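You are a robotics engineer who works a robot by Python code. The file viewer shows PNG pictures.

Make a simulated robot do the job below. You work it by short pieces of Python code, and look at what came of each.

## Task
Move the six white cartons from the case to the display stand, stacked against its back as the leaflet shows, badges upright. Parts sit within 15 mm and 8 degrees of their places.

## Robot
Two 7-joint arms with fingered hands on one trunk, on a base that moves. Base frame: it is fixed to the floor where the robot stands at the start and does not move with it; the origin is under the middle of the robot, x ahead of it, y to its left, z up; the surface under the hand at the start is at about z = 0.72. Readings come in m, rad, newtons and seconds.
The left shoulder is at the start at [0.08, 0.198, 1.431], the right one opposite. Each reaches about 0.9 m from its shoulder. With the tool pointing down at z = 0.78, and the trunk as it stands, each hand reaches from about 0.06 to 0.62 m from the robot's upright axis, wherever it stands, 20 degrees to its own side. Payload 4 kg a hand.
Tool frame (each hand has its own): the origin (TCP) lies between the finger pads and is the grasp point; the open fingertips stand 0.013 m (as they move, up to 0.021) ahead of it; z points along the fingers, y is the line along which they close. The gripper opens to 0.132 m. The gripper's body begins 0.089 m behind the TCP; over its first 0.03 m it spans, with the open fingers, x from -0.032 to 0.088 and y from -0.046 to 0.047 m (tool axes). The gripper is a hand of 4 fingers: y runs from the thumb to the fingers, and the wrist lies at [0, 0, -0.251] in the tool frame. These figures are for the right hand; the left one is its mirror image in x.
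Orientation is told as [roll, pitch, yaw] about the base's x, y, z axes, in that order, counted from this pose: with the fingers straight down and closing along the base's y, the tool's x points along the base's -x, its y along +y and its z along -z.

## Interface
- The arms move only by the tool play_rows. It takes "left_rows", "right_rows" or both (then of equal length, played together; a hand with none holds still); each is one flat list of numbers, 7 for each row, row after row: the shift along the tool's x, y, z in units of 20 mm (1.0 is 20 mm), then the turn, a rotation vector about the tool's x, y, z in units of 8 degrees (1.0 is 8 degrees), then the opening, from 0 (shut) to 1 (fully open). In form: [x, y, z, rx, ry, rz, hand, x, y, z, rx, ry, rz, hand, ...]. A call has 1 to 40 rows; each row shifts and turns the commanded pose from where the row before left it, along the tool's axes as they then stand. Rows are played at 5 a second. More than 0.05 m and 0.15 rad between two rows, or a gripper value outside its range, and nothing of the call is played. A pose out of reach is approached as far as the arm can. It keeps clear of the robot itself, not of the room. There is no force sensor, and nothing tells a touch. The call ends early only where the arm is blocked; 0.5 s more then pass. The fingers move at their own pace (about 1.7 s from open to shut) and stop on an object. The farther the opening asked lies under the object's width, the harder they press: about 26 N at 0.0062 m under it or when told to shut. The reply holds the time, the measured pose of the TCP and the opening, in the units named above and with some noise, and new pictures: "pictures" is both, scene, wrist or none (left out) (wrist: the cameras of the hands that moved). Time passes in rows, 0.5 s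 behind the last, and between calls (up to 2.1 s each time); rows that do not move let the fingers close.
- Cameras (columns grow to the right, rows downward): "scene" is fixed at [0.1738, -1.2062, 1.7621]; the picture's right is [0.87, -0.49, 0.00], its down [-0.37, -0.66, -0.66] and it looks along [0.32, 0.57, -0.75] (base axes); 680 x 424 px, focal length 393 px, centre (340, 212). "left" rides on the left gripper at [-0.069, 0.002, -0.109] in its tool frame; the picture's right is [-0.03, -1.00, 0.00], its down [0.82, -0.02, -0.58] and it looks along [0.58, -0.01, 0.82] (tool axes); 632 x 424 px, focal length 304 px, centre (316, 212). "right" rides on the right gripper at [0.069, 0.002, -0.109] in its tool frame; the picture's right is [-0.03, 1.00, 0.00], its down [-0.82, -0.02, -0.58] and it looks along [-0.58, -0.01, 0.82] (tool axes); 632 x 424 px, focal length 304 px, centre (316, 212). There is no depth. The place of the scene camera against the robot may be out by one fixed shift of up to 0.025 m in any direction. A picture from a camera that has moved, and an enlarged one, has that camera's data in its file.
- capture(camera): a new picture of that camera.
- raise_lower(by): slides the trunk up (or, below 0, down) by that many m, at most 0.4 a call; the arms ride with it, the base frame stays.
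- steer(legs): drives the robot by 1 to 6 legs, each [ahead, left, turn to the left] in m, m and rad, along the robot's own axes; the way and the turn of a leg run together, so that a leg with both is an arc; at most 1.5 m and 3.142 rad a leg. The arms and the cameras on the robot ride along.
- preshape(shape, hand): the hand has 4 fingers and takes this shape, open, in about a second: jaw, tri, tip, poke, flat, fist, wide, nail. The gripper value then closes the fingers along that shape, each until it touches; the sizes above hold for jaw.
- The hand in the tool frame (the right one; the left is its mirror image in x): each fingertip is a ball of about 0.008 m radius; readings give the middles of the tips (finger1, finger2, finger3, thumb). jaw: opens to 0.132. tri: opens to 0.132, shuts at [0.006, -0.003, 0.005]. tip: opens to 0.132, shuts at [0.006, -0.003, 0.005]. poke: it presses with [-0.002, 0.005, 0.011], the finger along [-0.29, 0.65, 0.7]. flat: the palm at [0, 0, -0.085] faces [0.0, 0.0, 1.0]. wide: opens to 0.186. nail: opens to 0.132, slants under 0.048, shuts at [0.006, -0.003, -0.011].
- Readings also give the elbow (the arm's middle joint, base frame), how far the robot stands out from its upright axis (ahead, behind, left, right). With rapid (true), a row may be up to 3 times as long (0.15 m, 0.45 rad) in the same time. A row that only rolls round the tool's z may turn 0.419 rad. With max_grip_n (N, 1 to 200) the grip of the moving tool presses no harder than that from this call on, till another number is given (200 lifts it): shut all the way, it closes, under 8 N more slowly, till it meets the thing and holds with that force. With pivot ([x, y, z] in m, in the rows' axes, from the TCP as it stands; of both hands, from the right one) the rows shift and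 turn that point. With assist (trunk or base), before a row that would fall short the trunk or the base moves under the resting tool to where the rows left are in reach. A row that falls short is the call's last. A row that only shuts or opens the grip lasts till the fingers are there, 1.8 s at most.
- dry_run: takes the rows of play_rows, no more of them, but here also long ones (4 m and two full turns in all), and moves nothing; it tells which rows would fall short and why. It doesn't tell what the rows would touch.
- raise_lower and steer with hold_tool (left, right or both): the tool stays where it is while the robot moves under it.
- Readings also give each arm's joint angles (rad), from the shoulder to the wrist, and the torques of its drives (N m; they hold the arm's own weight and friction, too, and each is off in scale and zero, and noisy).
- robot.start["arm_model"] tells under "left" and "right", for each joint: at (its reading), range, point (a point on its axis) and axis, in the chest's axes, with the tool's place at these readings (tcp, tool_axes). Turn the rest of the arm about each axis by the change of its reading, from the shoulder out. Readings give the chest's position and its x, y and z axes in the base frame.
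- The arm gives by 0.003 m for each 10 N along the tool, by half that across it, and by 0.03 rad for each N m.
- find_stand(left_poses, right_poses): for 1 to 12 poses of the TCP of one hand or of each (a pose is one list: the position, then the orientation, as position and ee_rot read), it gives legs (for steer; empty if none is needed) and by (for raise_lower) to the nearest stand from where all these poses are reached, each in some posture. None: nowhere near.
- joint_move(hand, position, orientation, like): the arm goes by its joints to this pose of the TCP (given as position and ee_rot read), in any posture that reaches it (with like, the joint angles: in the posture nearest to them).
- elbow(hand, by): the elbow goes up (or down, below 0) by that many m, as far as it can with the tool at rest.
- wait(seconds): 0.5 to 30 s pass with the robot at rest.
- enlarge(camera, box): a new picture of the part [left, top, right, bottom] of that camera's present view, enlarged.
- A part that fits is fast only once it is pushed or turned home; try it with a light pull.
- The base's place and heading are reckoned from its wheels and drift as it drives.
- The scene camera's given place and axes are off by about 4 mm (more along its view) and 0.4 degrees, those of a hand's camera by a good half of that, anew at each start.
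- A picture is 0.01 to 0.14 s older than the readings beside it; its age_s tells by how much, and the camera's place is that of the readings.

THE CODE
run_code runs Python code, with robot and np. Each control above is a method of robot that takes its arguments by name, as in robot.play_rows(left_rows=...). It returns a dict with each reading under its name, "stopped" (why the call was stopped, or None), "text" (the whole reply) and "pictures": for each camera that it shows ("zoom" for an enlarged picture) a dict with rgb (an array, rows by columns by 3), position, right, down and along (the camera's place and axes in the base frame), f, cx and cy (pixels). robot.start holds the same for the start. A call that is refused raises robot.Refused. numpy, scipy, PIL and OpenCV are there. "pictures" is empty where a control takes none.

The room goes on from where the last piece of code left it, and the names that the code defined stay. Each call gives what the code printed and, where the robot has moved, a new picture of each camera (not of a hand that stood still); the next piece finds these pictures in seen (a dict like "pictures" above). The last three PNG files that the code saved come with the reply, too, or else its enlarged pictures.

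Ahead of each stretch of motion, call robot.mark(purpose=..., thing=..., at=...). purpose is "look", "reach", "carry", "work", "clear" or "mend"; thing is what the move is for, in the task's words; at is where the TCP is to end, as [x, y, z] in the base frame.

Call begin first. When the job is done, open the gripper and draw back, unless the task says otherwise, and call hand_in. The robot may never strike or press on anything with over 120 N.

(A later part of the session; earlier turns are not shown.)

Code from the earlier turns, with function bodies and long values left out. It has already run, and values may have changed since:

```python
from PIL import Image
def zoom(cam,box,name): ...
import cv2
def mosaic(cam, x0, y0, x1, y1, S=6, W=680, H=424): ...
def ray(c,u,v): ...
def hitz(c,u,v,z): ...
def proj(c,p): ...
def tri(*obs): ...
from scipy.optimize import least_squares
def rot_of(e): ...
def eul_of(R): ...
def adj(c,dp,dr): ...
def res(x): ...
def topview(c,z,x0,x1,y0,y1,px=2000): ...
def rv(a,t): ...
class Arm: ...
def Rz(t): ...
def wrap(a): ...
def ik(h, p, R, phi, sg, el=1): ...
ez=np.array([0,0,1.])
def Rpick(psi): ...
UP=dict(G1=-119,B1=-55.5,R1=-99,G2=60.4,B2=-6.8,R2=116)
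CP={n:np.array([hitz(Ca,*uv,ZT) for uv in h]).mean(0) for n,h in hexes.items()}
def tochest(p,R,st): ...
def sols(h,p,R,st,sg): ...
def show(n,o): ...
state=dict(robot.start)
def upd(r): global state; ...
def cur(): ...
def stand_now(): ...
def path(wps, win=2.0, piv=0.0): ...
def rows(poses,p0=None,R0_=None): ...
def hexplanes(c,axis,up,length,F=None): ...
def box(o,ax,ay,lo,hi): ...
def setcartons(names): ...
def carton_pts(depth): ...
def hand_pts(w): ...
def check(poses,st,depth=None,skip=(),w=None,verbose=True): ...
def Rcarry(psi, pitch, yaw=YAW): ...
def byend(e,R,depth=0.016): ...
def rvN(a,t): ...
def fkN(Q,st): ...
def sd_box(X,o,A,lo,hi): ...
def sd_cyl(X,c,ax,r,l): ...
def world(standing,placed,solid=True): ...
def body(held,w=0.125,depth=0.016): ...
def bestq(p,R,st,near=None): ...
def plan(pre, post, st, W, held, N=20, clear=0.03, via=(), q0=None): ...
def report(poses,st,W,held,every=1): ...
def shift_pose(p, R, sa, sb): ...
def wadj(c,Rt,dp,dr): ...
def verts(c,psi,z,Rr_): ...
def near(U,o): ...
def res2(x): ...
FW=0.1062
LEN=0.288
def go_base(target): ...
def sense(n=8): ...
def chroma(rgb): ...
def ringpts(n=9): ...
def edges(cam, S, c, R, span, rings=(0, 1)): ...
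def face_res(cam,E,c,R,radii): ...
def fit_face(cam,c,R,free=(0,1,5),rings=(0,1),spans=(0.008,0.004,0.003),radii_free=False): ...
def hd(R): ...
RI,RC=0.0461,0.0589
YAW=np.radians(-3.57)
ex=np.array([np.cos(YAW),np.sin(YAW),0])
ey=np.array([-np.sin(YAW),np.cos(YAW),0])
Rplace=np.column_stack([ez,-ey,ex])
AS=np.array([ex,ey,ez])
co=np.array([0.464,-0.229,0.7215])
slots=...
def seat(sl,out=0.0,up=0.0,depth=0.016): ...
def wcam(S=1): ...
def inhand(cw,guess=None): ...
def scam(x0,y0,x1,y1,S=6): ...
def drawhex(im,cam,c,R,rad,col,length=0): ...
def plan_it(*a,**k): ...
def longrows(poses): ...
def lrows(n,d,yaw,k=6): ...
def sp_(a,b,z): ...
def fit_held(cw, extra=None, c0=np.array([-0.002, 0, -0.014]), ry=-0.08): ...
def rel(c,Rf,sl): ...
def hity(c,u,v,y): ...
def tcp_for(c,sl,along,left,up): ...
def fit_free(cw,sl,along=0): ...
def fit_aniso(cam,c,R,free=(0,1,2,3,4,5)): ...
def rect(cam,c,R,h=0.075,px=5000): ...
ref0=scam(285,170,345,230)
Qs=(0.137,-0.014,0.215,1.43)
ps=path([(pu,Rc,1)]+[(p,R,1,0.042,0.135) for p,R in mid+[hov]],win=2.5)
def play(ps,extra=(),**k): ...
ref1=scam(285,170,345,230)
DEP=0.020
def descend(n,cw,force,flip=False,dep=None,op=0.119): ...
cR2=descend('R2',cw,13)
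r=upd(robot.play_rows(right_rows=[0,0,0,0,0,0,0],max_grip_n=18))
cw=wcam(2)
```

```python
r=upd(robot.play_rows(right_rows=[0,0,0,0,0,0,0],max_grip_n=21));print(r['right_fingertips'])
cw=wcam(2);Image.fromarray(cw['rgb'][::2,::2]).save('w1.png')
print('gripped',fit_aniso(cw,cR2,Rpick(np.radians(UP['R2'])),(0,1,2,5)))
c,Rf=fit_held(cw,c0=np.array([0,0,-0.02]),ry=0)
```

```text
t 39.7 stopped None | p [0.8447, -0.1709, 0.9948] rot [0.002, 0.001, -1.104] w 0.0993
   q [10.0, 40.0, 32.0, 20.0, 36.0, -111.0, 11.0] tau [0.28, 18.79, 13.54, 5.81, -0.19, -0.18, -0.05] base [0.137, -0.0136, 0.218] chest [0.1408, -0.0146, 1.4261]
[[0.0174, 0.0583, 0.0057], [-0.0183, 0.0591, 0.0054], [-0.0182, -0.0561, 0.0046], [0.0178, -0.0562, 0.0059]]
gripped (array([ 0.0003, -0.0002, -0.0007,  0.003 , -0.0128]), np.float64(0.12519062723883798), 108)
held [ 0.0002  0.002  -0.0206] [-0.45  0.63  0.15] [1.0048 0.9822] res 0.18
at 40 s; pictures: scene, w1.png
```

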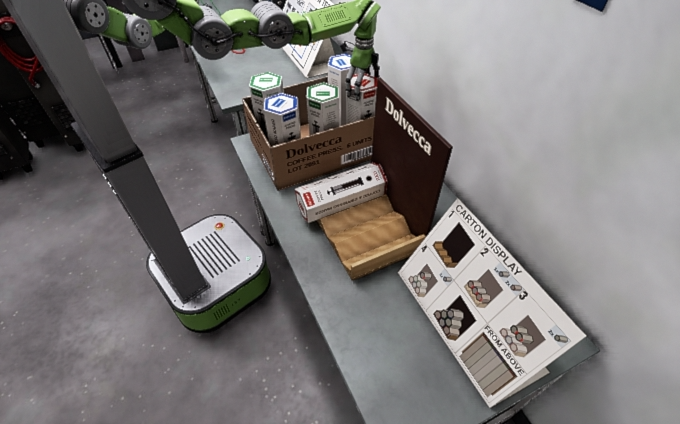

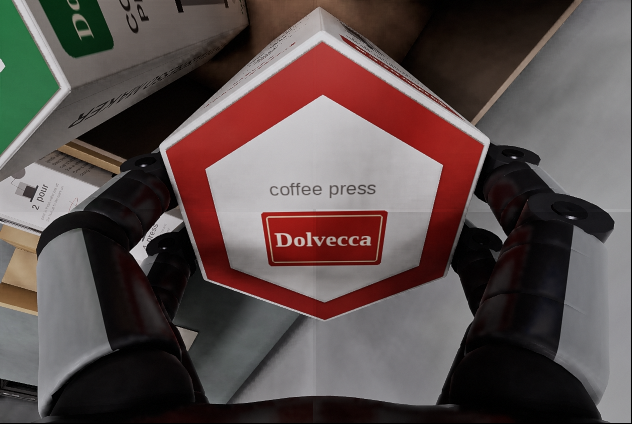

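```python
def ptsH(c,Rf):
    a=np.radians(np.arange(0,360,60));ring=np.column_stack([np.cos(a),np.sin(a)])*FW/np.sqrt(3)
    return [c+ring@Rf[:,:2].T+l*Rf[:,2] for l in (0,LEN)]
def lean(sl,tilt,gap,h,dep=0.0205,left=0.0):
    # TCP pose with the carton at this tilt from upright, its far top corner gap from the back, its far end h over the groove
    R=Rcarry(np.degrees(YAW),tilt,YAW);a=np.radians(90-tilt);Rv=FW/np.sqrt(3)
    e=slots[sl]-ex*(gap+Rv*np.sin(a))+ey*left+ez*(h-0.5*Rv*(1-np.cos(a)))
    return e-(LEN-dep)*R[:,2],R
p0,Rc=cur();stQ=stand_now();PB=(0.0,-0.035,0.218,1.43)
Rt=rv([0,-1,0],np.radians(7))@Rz(np.radians(-8))@Rc;top=(p0+np.array([0.0,0,0.318]),Rt)
psL=path([(p0,Rc,0),(p0+0.03*ez,Rc,0,0.02,0.1),(p0+0.24*ez,Rc,0,0.04,0.1),(*top,0,0.03,0.08)],win=2)
W=world(['G1','B1','G2','B2'],['L'],solid=False);report(psL,stQ,W,True);print(robot.dry_run(right_rows=rows(psL))['text'])
W=world(['G1','B1','G2','B2'],['L'])
topB=shift_pose(*top,PB,(*stQ[:3],1.43));print(topB[0])
V=lean('R',50,0.025,0.03+0.17)
mid,Q=plan([topB],[(V[0]+0.02*ez,V[1]),V],PB,W,True,N=14,clear=0.032)
ps=path([(*topB,0)]+[(p,R,0,0.038,0.13) for p,R in mid+[V]],win=2.5);report(ps,PB,W,True);print([round(float(-R[2,0]),2) for p,R,g in ps])
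```

```text
0 [ 0.845 -0.171  0.999] end [ 0.845 -0.17   0.727] tilt 0 clr 0.007 table n=8 [11, 42, 27, 23, 37, -112, 12]
1 [ 0.845 -0.171  1.013] end [ 0.845 -0.17   0.741] tilt 0 clr 0.016 G2 n=8 [11, 41, 30, 23, 38, -115, 13]
2 [ 0.845 -0.171  1.04 ] end [ 0.845 -0.17   0.768] tilt 0 clr 0.022 G2 n=9 [11, 41, 32, 25, 42, -121, 17]
3 [ 0.845 -0.171  1.076] end [ 0.845 -0.17   0.804] tilt 0 clr 0.023 G2 n=9 [11, 41, 36, 24, 45, -127, 20]
4 [ 0.845 -0.171  1.114] end [ 0.845 -0.17   0.842] tilt 0 clr 0.023 G2 n=10 [11, 43, 35, 30, 53, -138, 28]
5 [ 0.845 -0.171  1.152] end [ 0.845 -0.17   0.88 ] tilt 0 clr 0.023 G2 n=9 [11, 45, 41, 24, 56, -142, 30]
6 [ 0.845 -0.171  1.19 ] end [ 0.845 -0.17   0.918] tilt 0 clr 0.023 G2 n=7 [11, 49, 44, 19, 59, -146, 34]
7 [ 0.845 -0.171  1.226] end [ 0.847 -0.17   0.954] tilt 1 clr 0.025 G2 n=5 [11, 52, 47, 15, 62, -150, 37]
8 [ 0.845 -0.171  1.258] end [ 0.855 -0.17   0.986] tilt 2 clr 0.032 G2 n=4 [11, 54, 48, 16, 67, -156, 45]
9 [ 0.845 -0.171  1.286] end [ 0.867 -0.17   1.015] tilt 5 clr 0.035 B2 n=3 [11, 55, 53, 12, 66, -155, 46]
10 [ 0.845 -0.171  1.306] end [ 0.875 -0.17   1.036] tilt 6 clr 0.039 B2 n=3 [11, 55, 55, 11, 66, -155, 49]
11 [ 0.845 -0.171  1.313] end [ 0.878 -0.17   1.043] tilt 7 clr 0.043 B2 n=3 [11, 56, 57, 9, 65, -154, 48]
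every row is in reach
right fingertips at the last pose, as now bent (base frame): [[0.895, -0.134, 1.314], [0.906, -0.168, 1.316], [0.798, -0.205, 1.302], [0.787, -0.171, 1.3]]
[ 0.7077 -0.1923  1.3128]
cost 1.3
0 [ 0.706 -0.199  1.317] end [ 0.744 -0.194  1.047] tilt 8 clr 0.025 G2 n=4 [12, 53, 58, 13, 68, -156, 50]
1 [ 0.701 -0.217  1.327] end [ 0.752 -0.199  1.061] tilt 12 clr 0.036 G2 n=3 [15, 50, 65, 12, 70, -154, 48]
2 [ 0.69  -0.247  1.344] end [ 0.764 -0.209  1.085] tilt 18 clr 0.055 G2 n=4 [20, 44, 73, 14, 76, -154, 47]
3 [ 0.676 -0.277  1.361] end [ 0.772 -0.222  1.112] tilt 24 clr 0.058 back n=4 [27, 38, 79, 18, 83, -154, 46]
4 [ 0.658 -0.308  1.374] end [ 0.777 -0.238  1.139] tilt 30 clr 0.045 back n=5 [33, 32, 86, 19, 87, -150, 42]
5 [ 0.638 -0.338  1.384] end [ 0.776 -0.259  1.163] tilt 36 clr 0.032 back n=5 [40, 26, 86, 28, 96, -152, 45]
6 [ 0.617 -0.368  1.388] end [ 0.772 -0.285  1.18 ] tilt 40 clr 0.025 back n=4 [46, 22, 83, 39, 106, -156, 51]
7 [ 0.595 -0.397  1.385] end [ 0.763 -0.317  1.187] tilt 43 clr 0.029 back n=5 [52, 17, 86, 41, 107, -153, 50]
8 [ 0.574 -0.426  1.377] end [ 0.753 -0.351  1.186] tilt 45 clr 0.030 back n=5 [57, 14, 82, 50, 112, -154, 57]
9 [ 0.556 -0.451  1.365] end [ 0.742 -0.384  1.178] tilt 47 clr 0.035 back n=6 [61, 11, 80, 55, 113, -153, 60]
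10 [ 0.54  -0.473  1.351] end [ 0.732 -0.415  1.168] tilt 48 clr 0.034 back n=6 [65, 10, 76, 60, 113, -152, 64]
11 [ 0.527 -0.493  1.337] end [ 0.723 -0.444  1.156] tilt 48 clr 0.034 back n=8 [68, 9, 71, 66, 113, -151, 69]
12 [ 0.515 -0.512  1.322] end [ 0.715 -0.471  1.143] tilt 49 clr 0.032 back n=9 [71, 6, 71, 66, 109, -147, 69]
13 [ 0.505 -0.528  1.307] end [ 0.708 -0.496  1.128] tilt 49 clr 0.032 back n=11 [73, 4, 70, 67, 106, -144, 70]
14 [ 0.498 -0.544  1.291] end [ 0.702 -0.519  1.113] tilt 49 clr 0.027 back n=13 [75, 6, 63, 73, 105, -143, 76]
15 [ 0.492 -0.559  1.274] end [ 0.698 -0.542  1.097] tilt 49 clr 0.029 back n=13 [76, 5, 60, 74, 101, -139, 78]
16 [ 0.489 -0.573  1.256] end [ 0.695 -0.563  1.079] tilt 49 clr 0.034 back n=13 [77, 2, 63, 71, 96, -133, 77]
17 [ 0.487 -0.586  1.237] end [ 0.693 -0.583  1.06 ] tilt 50 clr 0.032 back n=13 [78, 0, 65, 68, 90, -127, 77]
18 [ 0.486 -0.599  1.214] end [ 0.694 -0.602  1.038] tilt 50 clr 0.029 back n=13 [78, -2, 65, 65, 86, -121, 77]
19 [ 0.489 -0.609  1.187] end [ 0.696 -0.618  1.012] tilt 50 clr 0.025 back n=13 [78, -3, 62, 64, 81, -116, 77]
20 [ 0.491 -0.614  1.167] end [ 0.699 -0.626  0.992] tilt 50 clr 0.022 back n=13 [78, -5, 64, 61, 78, -110, 75]
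21 [ 0.492 -0.616  1.16 ] end [ 0.7   -0.629  0.985] tilt 50 clr 0.021 back n=14 [78, -3, 60, 64, 78, -110, 76]
[0.03, -0.01, -0.06, -0.1, -0.14, -0.17, -0.21, -0.26, -0.31, -0.37, -0.43, -0.49, -0.54, -0.59, -0.64, -0.68, -0.71, -0.74, -0.75, -0.76, -0.77, -0.77]
at 40 s; pictures: scene
```

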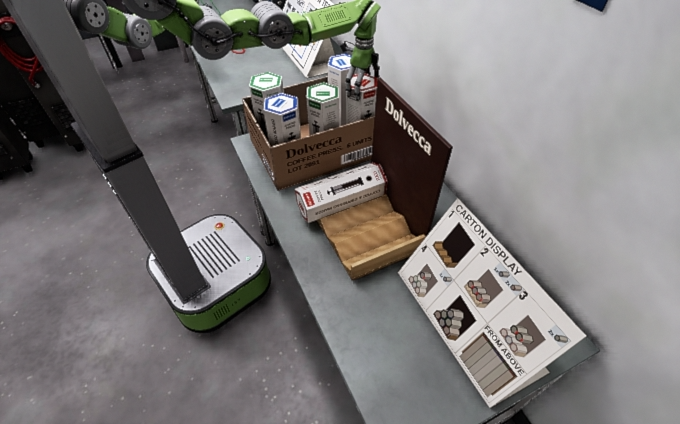

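```python
def viaE(e,psi,tilt,yaw,dep=0.02):
    R=Rcarry(psi,tilt,np.radians(yaw));return np.array(e)-(LEN-dep)*R[:,2],R
PB=(-0.02,-0.04,0.218,1.43);topB=shift_pose(*top,PB,(*stQ[:3],1.43));print(topB[0])
V=lean('R',48,0.028,0.03+0.17)
v=viaE((0.675,-0.36,0.99),60,15,-5);print(len(sols('right',*v,PB,-1)))
mid,Q=plan([topB],[V],PB,W,True,N=14,clear=0.032,via=[v])
ps=path([(*topB,0)]+[(p,R,0,0.038,0.13) for p,R in mid+[V]],win=2.5);report(ps,PB,W,True);print([round(float(-R[2,0]),2) for p,R,g in ps])
```

```text
[ 0.6877 -0.1973  1.3128]
5
cost 0.786
0 [ 0.687 -0.202  1.314] end [ 0.722 -0.201  1.044] tilt 8 clr 0.022 G2 n=3 [11, 54, 59, 9, 64, -152, 48]
1 [ 0.683 -0.218  1.316] end [ 0.724 -0.213  1.047] tilt 9 clr 0.024 G2 n=3 [13, 51, 61, 11, 67, -154, 52]
2 [ 0.675 -0.244  1.318] end [ 0.725 -0.234  1.051] tilt 11 clr 0.027 G2 n=3 [17, 47, 66, 13, 70, -155, 57]
3 [ 0.663 -0.273  1.317] end [ 0.72  -0.259  1.052] tilt 12 clr 0.030 G2 n=3 [20, 42, 74, 10, 69, -152, 59]
4 [ 0.649 -0.305  1.312] end [ 0.711 -0.287  1.047] tilt 14 clr 0.029 back n=4 [25, 37, 77, 14, 74, -155, 66]
5 [ 0.633 -0.337  1.303] end [ 0.701 -0.317  1.04 ] tilt 15 clr 0.032 back n=4 [29, 31, 81, 15, 74, -154, 67]
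6 [ 0.617 -0.369  1.292] end [ 0.692 -0.348  1.031] tilt 17 clr 0.029 back n=4 [34, 26, 85, 17, 74, -152, 68]
7 [ 0.602 -0.401  1.28 ] end [ 0.685 -0.38   1.022] tilt 19 clr 0.032 back n=5 [38, 21, 87, 20, 74, -149, 68]
8 [ 0.587 -0.433  1.267] end [ 0.682 -0.412  1.014] tilt 21 clr 0.033 back n=6 [43, 17, 83, 30, 77, -150, 73]
9 [ 0.572 -0.463  1.255] end [ 0.681 -0.443  1.006] tilt 24 clr 0.034 back n=7 [48, 12, 82, 35, 77, -146, 72]
10 [ 0.558 -0.49   1.242] end [ 0.68  -0.473  1.   ] tilt 27 clr 0.035 back n=8 [53, 11, 75, 46, 80, -146, 77]
11 [ 0.545 -0.515  1.23 ] end [ 0.68  -0.5    0.995] tilt 30 clr 0.037 back n=10 [57, 9, 71, 52, 80, -142, 78]
12 [ 0.533 -0.537  1.218] end [ 0.681 -0.526  0.991] tilt 33 clr 0.039 back n=12 [61, 7, 66, 58, 80, -138, 79]
13 [ 0.521 -0.557  1.207] end [ 0.682 -0.55   0.988] tilt 36 clr 0.039 back n=14 [64, 7, 60, 65, 80, -135, 81]
14 [ 0.511 -0.575  1.196] end [ 0.684 -0.573  0.985] tilt 39 clr 0.035 back n=13 [68, 3, 64, 61, 77, -126, 78]
15 [ 0.503 -0.591  1.185] end [ 0.687 -0.594  0.984] tilt 43 clr 0.031 back n=13 [70, 2, 61, 63, 76, -121, 79]
16 [ 0.497 -0.605  1.174] end [ 0.691 -0.613  0.984] tilt 46 clr 0.027 back n=13 [73, -1, 65, 59, 75, -114, 77]
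17 [ 0.494 -0.613  1.168] end [ 0.694 -0.625  0.984] tilt 47 clr 0.025 back n=13 [74, -3, 65, 58, 74, -110, 77]
18 [ 0.493 -0.616  1.166] end [ 0.695 -0.629  0.984] tilt 48 clr 0.024 back n=13 [74, -2, 63, 59, 74, -109, 78]
[0.03, 0.02, -0.02, -0.05, -0.09, -0.13, -0.17, -0.21, -0.26, -0.31, -0.37, -0.43, -0.49, -0.56, -0.61, -0.67, -0.71, -0.74, -0.74]
at 40 s; pictures: none, as the robot has not moved
```

```python
top=(p0+np.array([0.0,0,0.324]),Rt)
psL=path([(p0,Rc,0),(p0+0.03*ez,Rc,0,0.02,0.1),(p0+0.24*ez,Rc,0,0.04,0.1),(*top,0,0.03,0.08)],win=2)
robot.mark(purpose='carry',thing='red carton',at=[float(v) for v in seat('R',depth=0.02)])
r=play(psL)
cw=wcam(2);Image.fromarray(cw['rgb'][::2,::2]).save('w1.png');c,Rf=fit_held(cw,c0=np.array([0,0,-0.02]),ry=0);print('lowest',ptsH(c,Rf)[1][:,2].min())
```

```text
t 42.6 stopped None | p [0.8451, -0.1721, 1.3176] rot [0.116, -0.036, -1.247] w 0.0992
   q [10.0, 56.0, 59.0, 7.0, 65.0, -154.0, 49.0] tau [-0.06, 20.75, 13.31, 6.23, -0.06, 0.15, -0.05] base [0.137, -0.0136, 0.218] chest [0.1418, -0.0154, 1.425]
held [ 0.0025  0.0014 -0.0226] [-0.08  0.49  0.08] [1.0048 0.9821] res 0.17 
lowest 1.0471382408789023
at 43 s; pictures: scene, right, w1.png
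```

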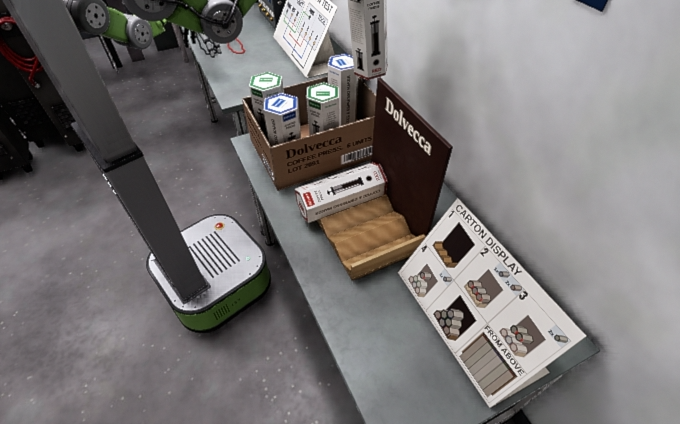

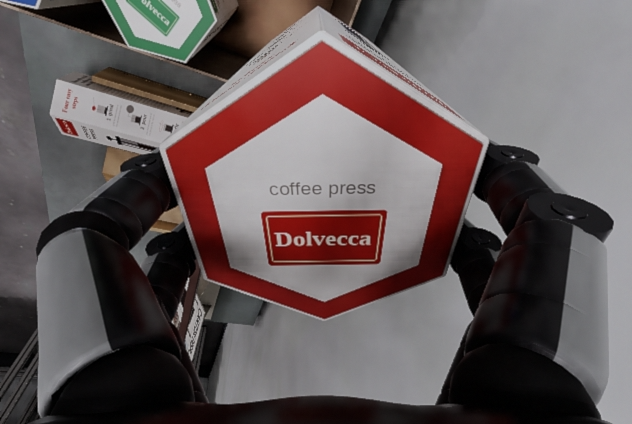

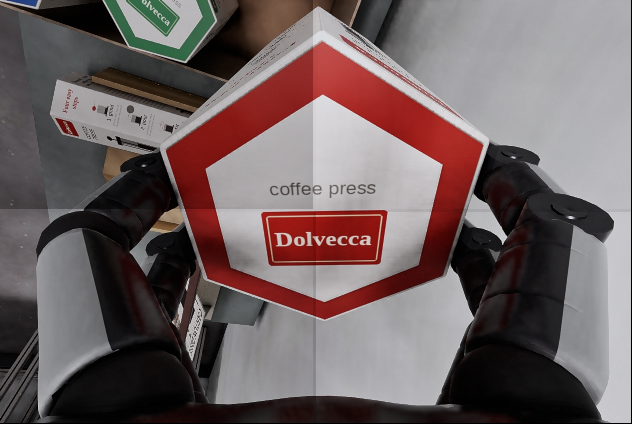

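```python
r=go_base(PB)
p0,Rc=cur()
ps=path([(p0,Rc,0)]+[(p+np.array([0,0,0.004])*(1-i/len(mid)),R,0,0.038,0.13) for i,(p,R) in enumerate(mid+[V])],win=2.5)
r=play(ps)
cw=wcam(2);Image.fromarray(cw['rgb']).save('w1.png');c,Rf=fit_held(cw,c0=np.array([0,0,-0.02]),ry=-0.05);rel(c,Rf,'R')
def over(c,Rf,box=(270,110,470,300),S=5,name='s1.png',k=1.2):
    cs=scam(*box,S=S);im=cs['rgb'].copy();drawhex(im,cs,c,Rf,FW/np.sqrt(3),(0,255,255),LEN)
    Image.fromarray(cv2.resize(im,None,fx=k,fy=k,interpolation=cv2.INTER_CUBIC)).save(name);return cs
cs=over(c,Rf)
```

```text
t 44.6 stopped None | p [0.6844, -0.1984, 1.3204] rot [0.118, -0.038, -1.248] w 0.0992
   q [10.0, 56.0, 59.0, 7.0, 65.0, -154.0, 49.0] tau [-0.53, 20.76, 13.21, 6.38, -0.05, 0.25, -0.02] base [-0.0213, -0.0408, 0.216] chest [-0.0187, -0.0421, 1.4246]
t 49.0 stopped None | p [0.4964, -0.6163, 1.1645] rot [-0.007, 0.829, 3.074] w 0.0987
   q [74.0, -11.0, 91.0, 30.0, 70.0, -99.0, 67.0] tau [0.01, 14.48, 16.18, 7.63, 1.67, 1.81, 0.0] base [-0.0209, -0.0408, 0.216] chest [-0.017, -0.0434, 1.4218]
held [ 0.0009  0.0027 -0.0202] [-0.1  -2.78 -0.02] [1.0048 0.9826] res 0.18 
front (along,left,up) [  9.1  -2.7 383.8] far [-76.2  -2.3 179.1] roll -0.17
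at 49 s; pictures: scene, right, left, w1.png, s1.png
```

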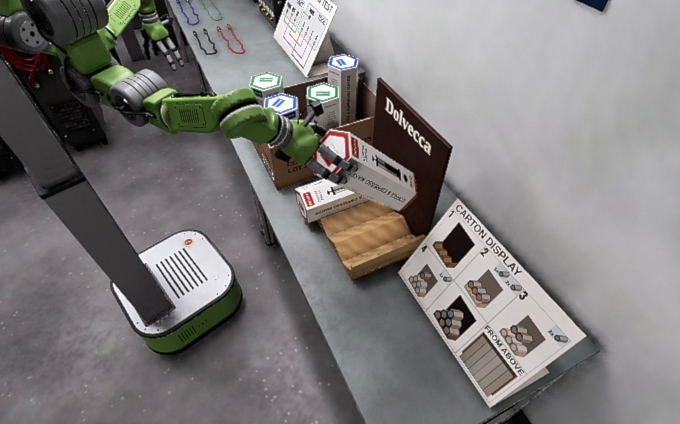

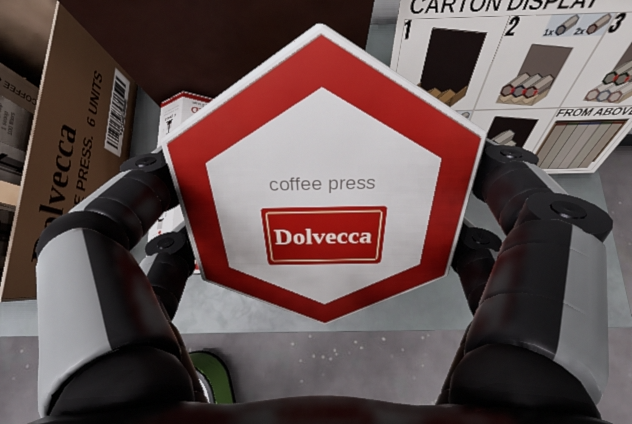

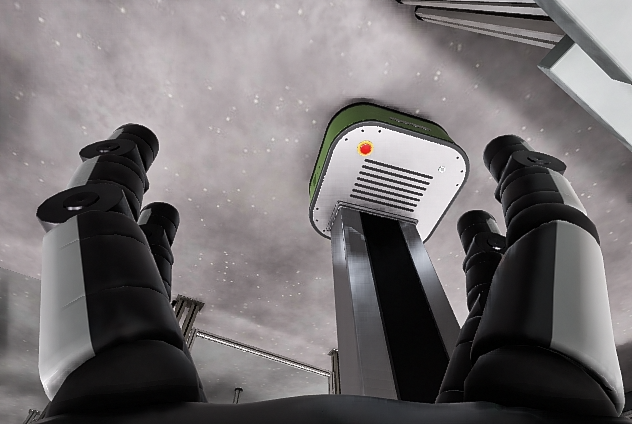

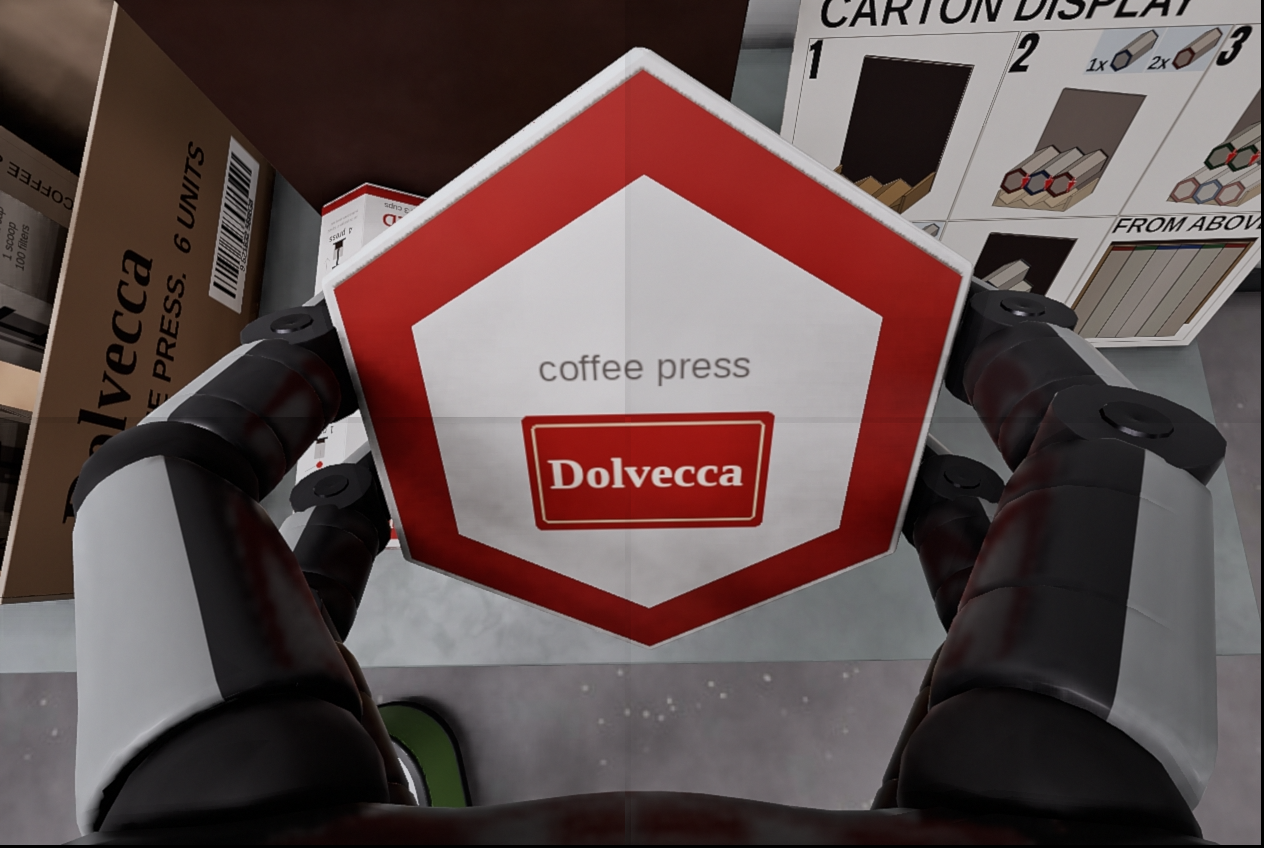

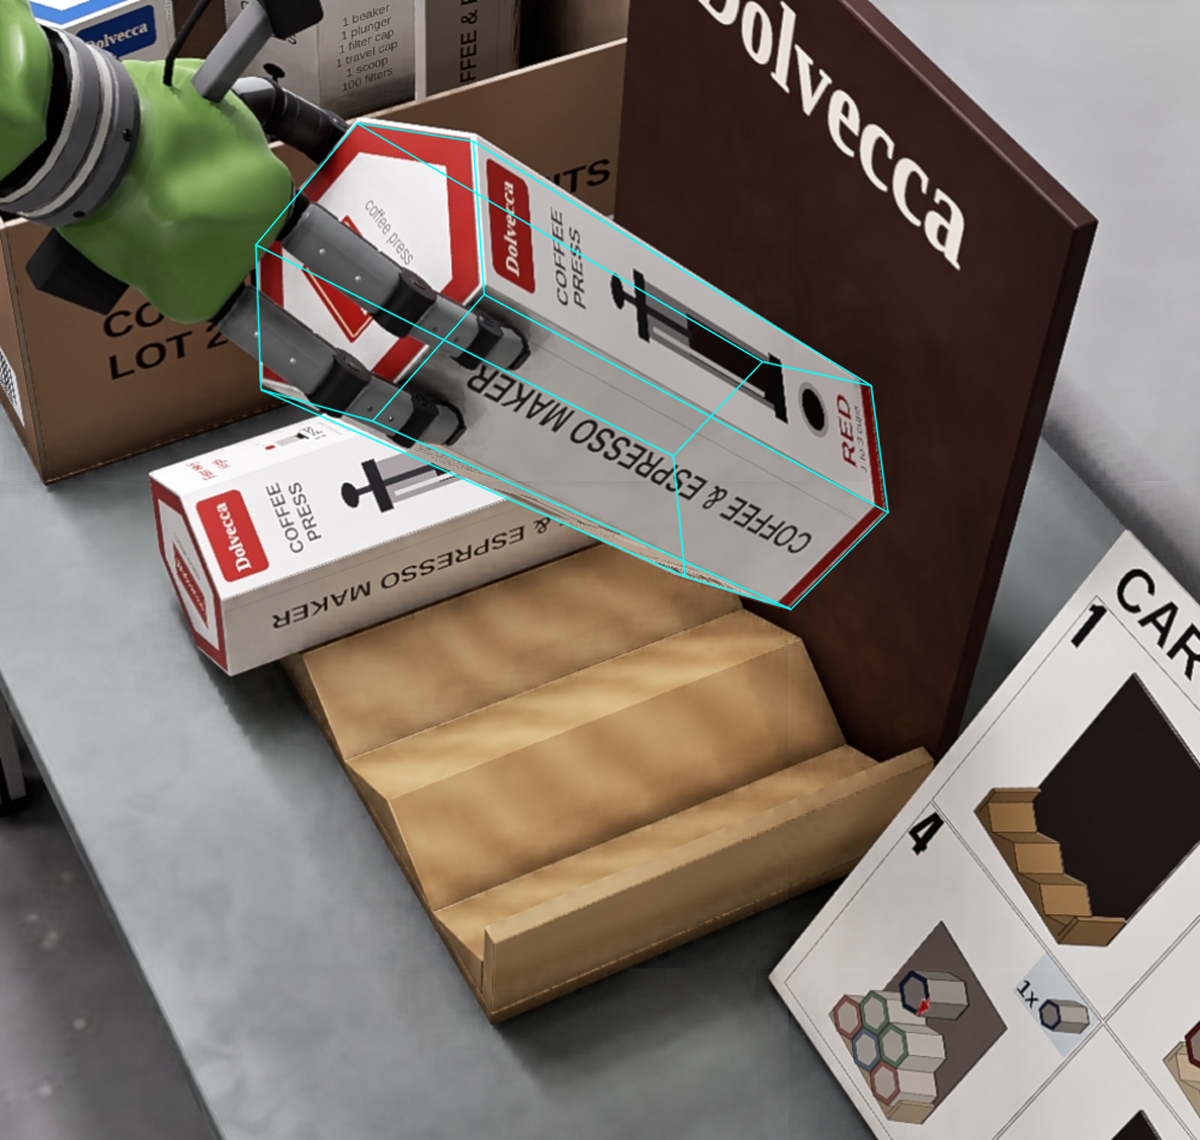

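```python
Rv=FW/np.sqrt(3)
feat=dict(Ltop=(slots['L']+Rv*ez,(366,182)),Lleft=(slots['L']+Rv/2*ez+ey*FW/2,(321,206)),caseFR=(co,(2,602)))
for n,(P_,uv) in feat.items():
    d=hitz(cw,*uv,P_[2])-P_;print(n,proj(cw,P_).round(1),uv,'along %.4f left %.4f'%(d@ex,d@ey))
def scene_off(cs,c,Rf):
    # offset of the held carton's face in the scene picture against the reckoned pose, as (along, left) at equal height
    S=cv2.GaussianBlur(chroma(cs['rgb']),(0,0),0.8);x=np.zeros(2)
    for span in (0.007,0.004):
        E=edges(cs,S,c+x[0]*ex+x[1]*ey,Rf*np.array([1.005,0.983,1]),span)
        so_=least_squares(lambda x:face_res(cs,E,c+x[0]*ex+x[1]*ey,Rf/np.array([1.005,0.983,1]),(RI,RC))*1000,x,x_scale=0.01,loss='cauchy',f_scale=0.4);x=so_.x
    return x*1000,len(E),np.median(np.abs(so_.fun))
print(scene_off(cs,c,Rf))
Image.fromarray(cv2.resize(cw['rgb'][150:260,290:450],None,fx=6,fy=6,interpolation=cv2.INTER_CUBIC)).save('w1.png')
```

```text
Ltop [366.7 182. ] (366, 182) along 0.0000 left 0.0006
Lleft [321.4 205.2] (321, 206) along -0.0008 left 0.0004
caseFR [224.3 587.5] (2, 602) along -0.0099 left 0.2058
(array([1.8125, 3.9634]), 68, np.float64(0.11446693065996286))
at 49 s; pictures: w1.png
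```

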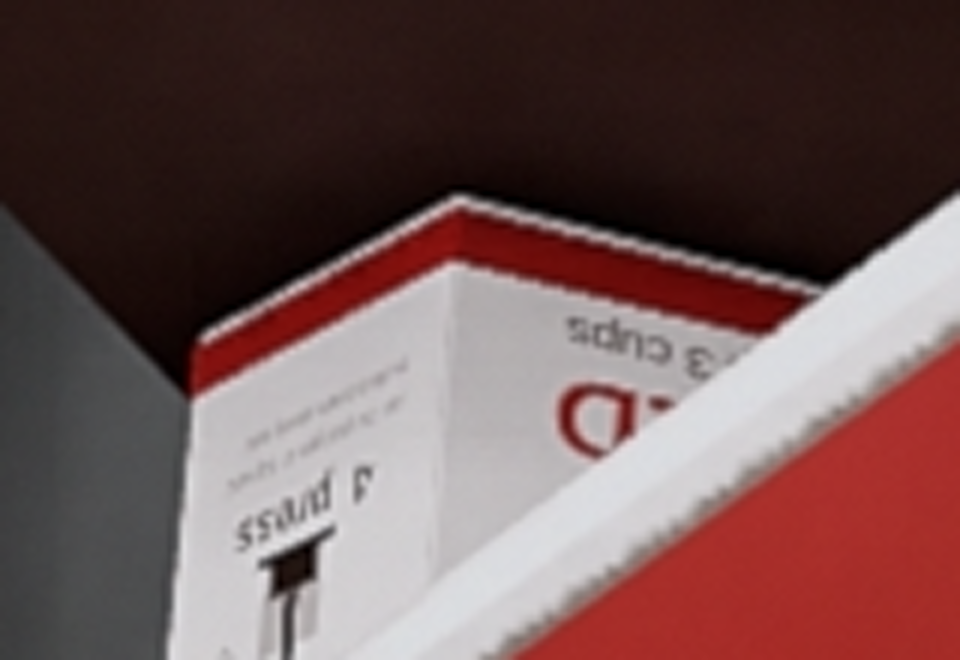

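```python
r=upd(robot.raise_lower(by=-0.15))
cw=wcam(2);c,Rf=fit_held(cw,c0=np.array([0,0,-0.02]),ry=-0.05);rel(c,Rf,'R')
def handpose(sl,htilt,gap,h,ct,left=0.0,k=4.5,ry0=0.4):
    # hand pose at this tilt so that the sagging carton's far end is gap from the back and h over the groove; ct: face centre in the tool
    Rh=Rcarry(np.degrees(YAW),htilt,YAW);t=htilt+ry0-k*np.sin(np.radians(htilt-3));Rk=Rcarry(np.degrees(YAW),t,YAW);a=np.radians(90-t)
    e=slots[sl]-ex*(gap+Rv*np.sin(a))+ey*left+ez*(h-0.5*Rv*(1-np.cos(a)))
    return e-LEN*Rk[:,2]-Rh@ct,Rh
p0,Rc=cur();ct=Rc.T@(c-p0)
wps=[(p0,Rc,0)]
for ht,gap,h in [(55,0.028,0.036),(62,0.025,0.032),(70,0.021,0.027),(80,0.016,0.021),(90,0.010,0.014)]:
    wps.append((*handpose('R',ht,gap,h,ct),0,0.03,0.075))
ps=path(wps,win=2,piv=0.26);report(ps,stand_now(),{k:v for k,v in world([],['L']).items() if k!='tray'},True)
r=play(ps)
cw=wcam(2);Image.fromarray(cw['rgb']).save('w1.png');c,Rf=fit_held(cw,c0=np.array([0,0,-0.02]),ry=-0.07);rel(c,Rf,'R')
cs=over(c,Rf,(290,170,440,300),6,k=1.4)
```

```text
t 51.4 stopped None | p [0.4946, -0.6169, 1.0124] rot [-0.002, 0.837, 3.076] w 0.0987
   q [74.0, -12.0, 91.0, 31.0, 70.0, -99.0, 66.0] tau [0.39, 14.34, 16.71, 8.12, 1.6, 1.98, -0.03] base [-0.0209, -0.0408, 0.216] chest [-0.0179, -0.0425, 1.274]
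held [ 0.0034  0.0022 -0.0214] [ 0.05 -2.87 -0.04] [1.0048 0.9826] res 0.18 
front (along,left,up) [  8.   -2.9 234.2] far [-76.1  -2.7  30.9] roll -0.08
0 [ 0.493 -0.616  1.009] end [ 0.698 -0.629  0.83 ] tilt 49 clr 0.022 back n=14 [74, -2, 62, 61, 75, -108, 77]
1 [ 0.488 -0.615  0.998] end [ 0.702 -0.628  0.831] tilt 52 clr 0.020 back n=14 [76, -5, 60, 63, 76, -105, 73]
2 [ 0.482 -0.613  0.982] end [ 0.708 -0.628  0.831] tilt 56 clr 0.018 back n=13 [78, -11, 65, 58, 78, -97, 64]
3 [ 0.477 -0.613  0.966] end [ 0.714 -0.628  0.832] tilt 61 clr 0.016 back n=14 [80, -13, 62, 58, 81, -93, 57]
4 [ 0.474 -0.613  0.948] end [ 0.719 -0.628  0.832] tilt 65 clr 0.015 back n=14 [81, -16, 64, 54, 84, -88, 48]
5 [ 0.471 -0.613  0.929] end [ 0.725 -0.628  0.832] tilt 69 clr 0.014 back n=14 [82, -17, 63, 50, 89, -84, 39]
6 [ 0.47  -0.613  0.91 ] end [ 0.73  -0.629  0.831] tilt 73 clr 0.013 back n=14 [83, -16, 60, 45, 95, -81, 30]
7 [ 0.471 -0.613  0.89 ] end [ 0.736 -0.629  0.831] tilt 77 clr 0.012 back n=13 [84, -13, 56, 41, 101, -79, 21]
8 [ 0.472 -0.613  0.869] end [ 0.741 -0.629  0.83 ] tilt 82 clr 0.011 back n=12 [84, -9, 50, 38, 108, -79, 13]
9 [ 0.476 -0.613  0.848] end [ 0.747 -0.63   0.828] tilt 86 clr 0.009 back n=10 [84, -3, 40, 35, 116, -80, 5]
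10 [ 0.48  -0.613  0.831] end [ 0.751 -0.63   0.827] tilt 89 clr 0.009 back n=9 [83, 3, 38, 24, 123, -82, -4]
11 [ 0.481 -0.613  0.826] end [ 0.752 -0.63   0.826] tilt 90 clr 0.008 back n=8 [83, 6, 30, 28, 124, -83, -4]
t 54.2 stopped None | p [0.4809, -0.6136, 0.8278] rot [0.249, 1.561, -2.952] w 0.0986
   q [83.0, 2.0, 37.0, 25.0, 123.0, -83.0, -4.0] tau [0.2, 13.02, 13.45, 6.86, 2.52, -0.24, 0.06] base [-0.0209, -0.0408, 0.216] chest [-0.0172, -0.0424, 1.2703]
held [ 0.0028  0.0019 -0.0198] [-0.   -4.47 -0.06] [1.0048 0.9836] res 0.21 
front (along,left,up) [-12.   -0.3  35.7] far [-13.1   0.5  10.6] roll 0.21
at 54 s; pictures: scene, right, left, w1.png, s1.png
```

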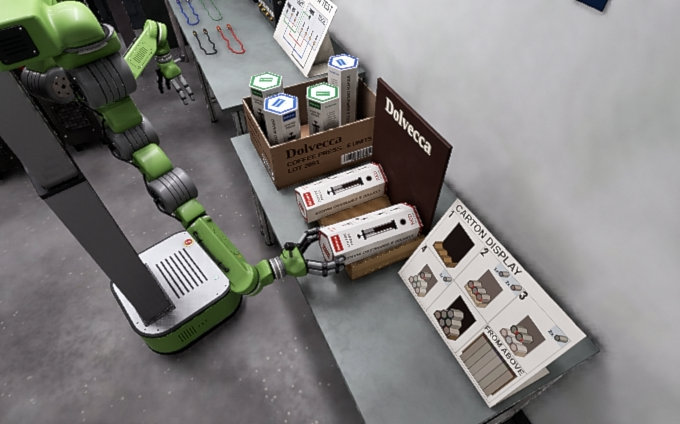

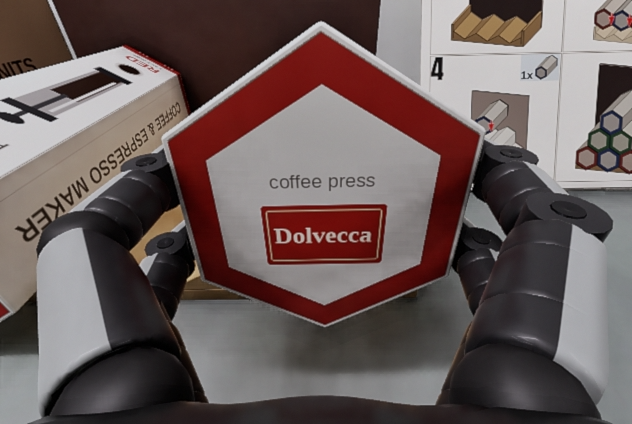

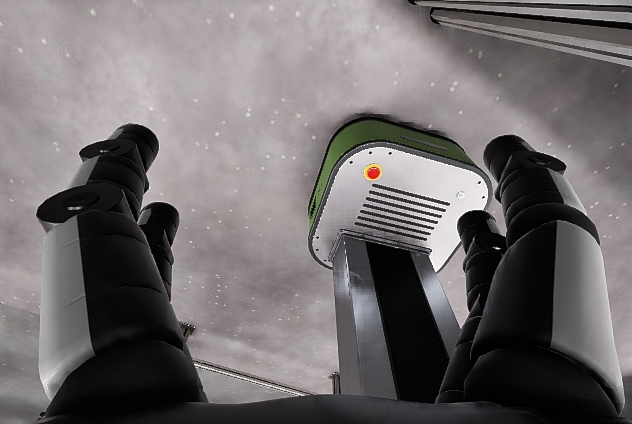

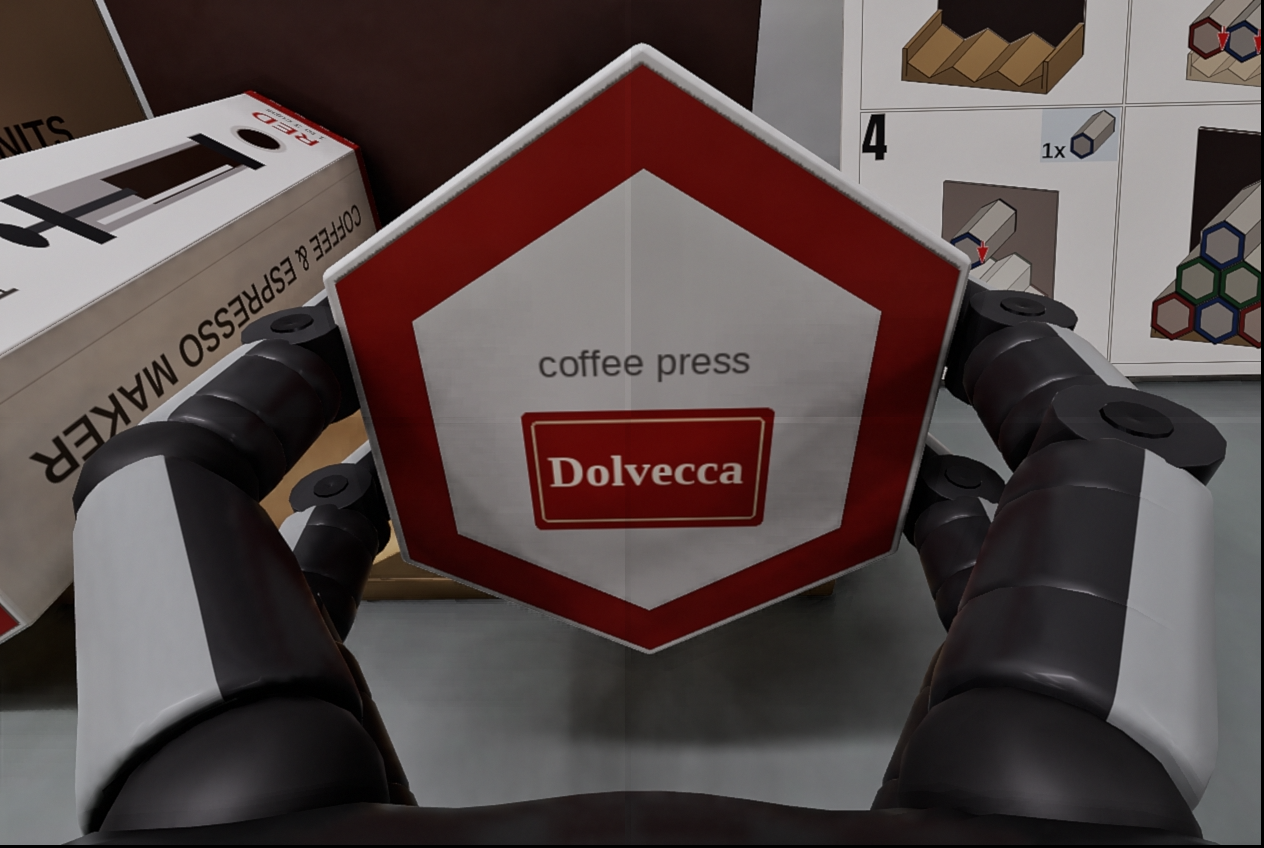

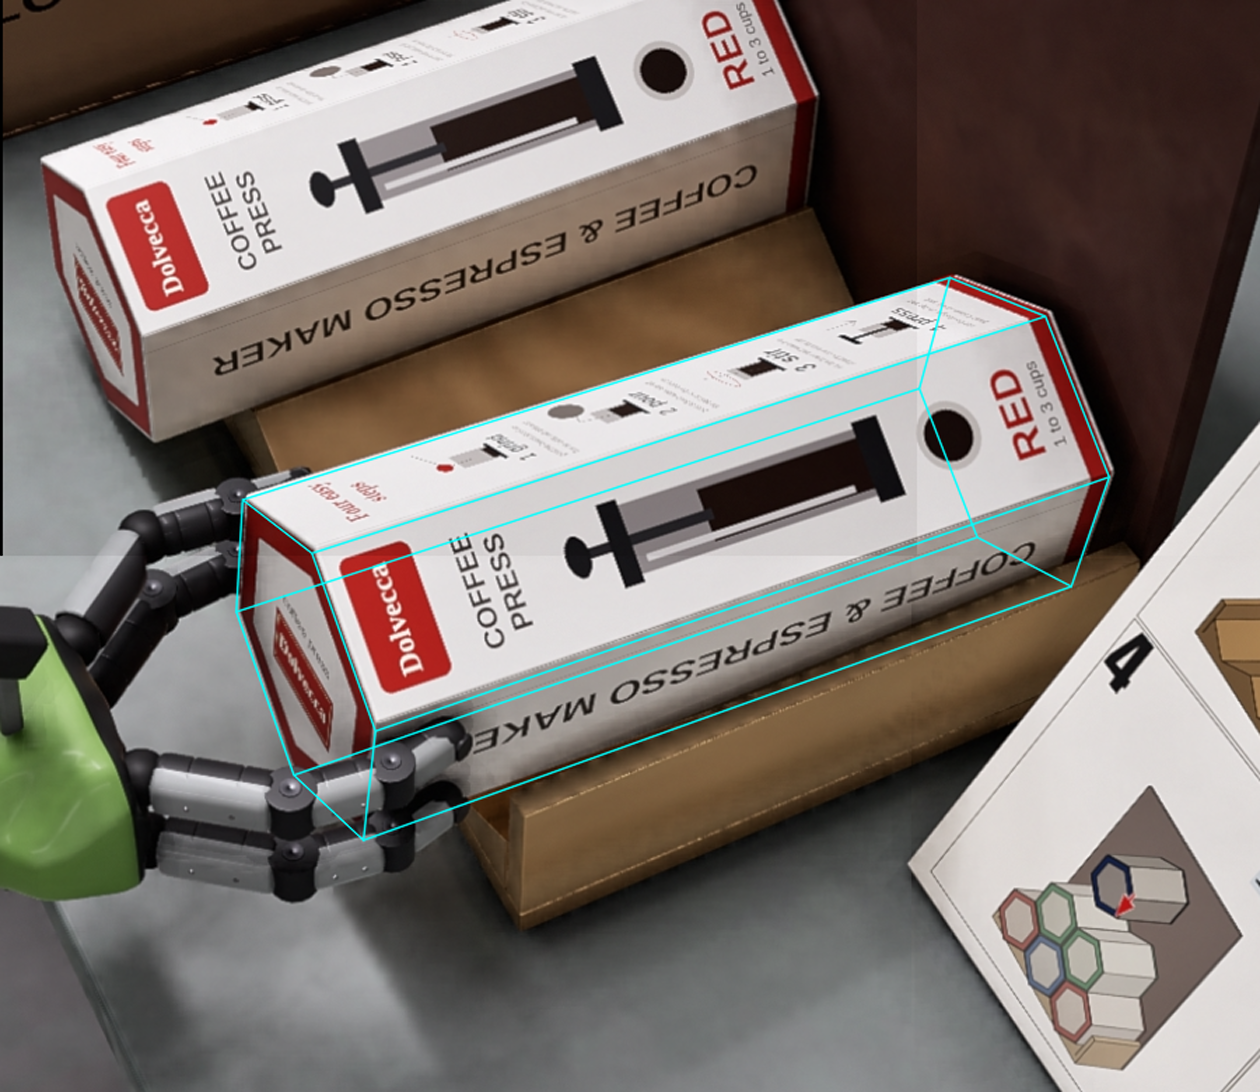

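```python
def lay(c,sl,along,left,thing,midup=0.018,R=None,hold=False):
    R=Rplace if R is None else R
    p0,Rc=cur();ct=Rc.T@(c-p0)
    def T(a,l,u): return slots[sl]-ex*LEN+AS.T@np.array([a,l,u])-R@ct
    pa=T(along,left,-0.001)
    ps=path([(p0,Rc,0),(T(along-0.006,left,midup),R,0,0.018,0.05),(pa,R,0,0.008,0.05)],win=2)
    play(ps)
def letgo(thing,back=0.047,up=0.004,endop=1,op=0.122):
    p0,Rc=cur();go=op/0.132
    robot.mark(purpose='clear',thing=thing,at=[float(v) for v in p0-back*ex])
    ps=[(p0,Rc,go)]+path([(p0,Rc,go),(p0-back*ex+up*ez,Rc,endop,0.025,0.1)],win=2)
    play(ps)
lay(c,'R',-0.0015,-0.0005,'red carton')
cw=wcam(2);c,Rf=fit_held(cw,c0=np.array([0,0,-0.02]),ry=0);rel(c,Rf,'R')
assert abs((c-slots['R'])[2])<0.005 and abs(Rf[2,2])<0.03
letgo('red carton')
cw=wcam(2);Image.fromarray(cw['rgb']).save('w1.png');c,Rf=fit_free(cw,'R');print(fit_aniso(cw,c,Rf,(0,1,2,5)))
cs=over(c,Rf,(290,170,440,300),6,k=1.4)
```

```text
t 55.8 stopped None | p [0.492, -0.6134, 0.7928] rot [-2.934, 1.548, 0.144] w 0.0989
   q [82.0, 17.0, 20.0, 18.0, 130.0, -85.0, -14.0] tau [0.01, 13.45, 10.7, 4.37, 1.21, -0.37, -0.02] base [-0.0209, -0.0408, 0.216] chest [-0.0187, -0.0437, 1.2701]
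held [ 0.0021  0.002  -0.0189] [-0.13 -0.93  0.02] [1.0048 0.9821] res 0.2 
front (along,left,up) [-0.2  0.6 -0.5] far [-0.2 -0.4  1.2] roll -0.29
t 58.8 stopped None | p [0.4439, -0.6103, 0.7957] rot [-3.022, 1.561, 0.055] w 0.1317
   q [88.0, 7.0, 28.0, 22.0, 127.0, -90.0, -7.0] tau [-0.24, 10.59, 10.09, 4.4, 0.85, 0.02, 0.03] base [-0.0209, -0.0408, 0.216] chest [-0.0189, -0.0434, 1.2701]
R 108 0.094 front (along,left,up) [-0.5 -0.  -1.7] far [-0.5 -0.  -1.7] roll 0.07
(array([-0.    ,  0.    ,  0.    ,  0.0001,  0.0002]), np.float64(0.09514841549362538), 108)
at 59 s; pictures: scene, right, w1.png, s1.png
```

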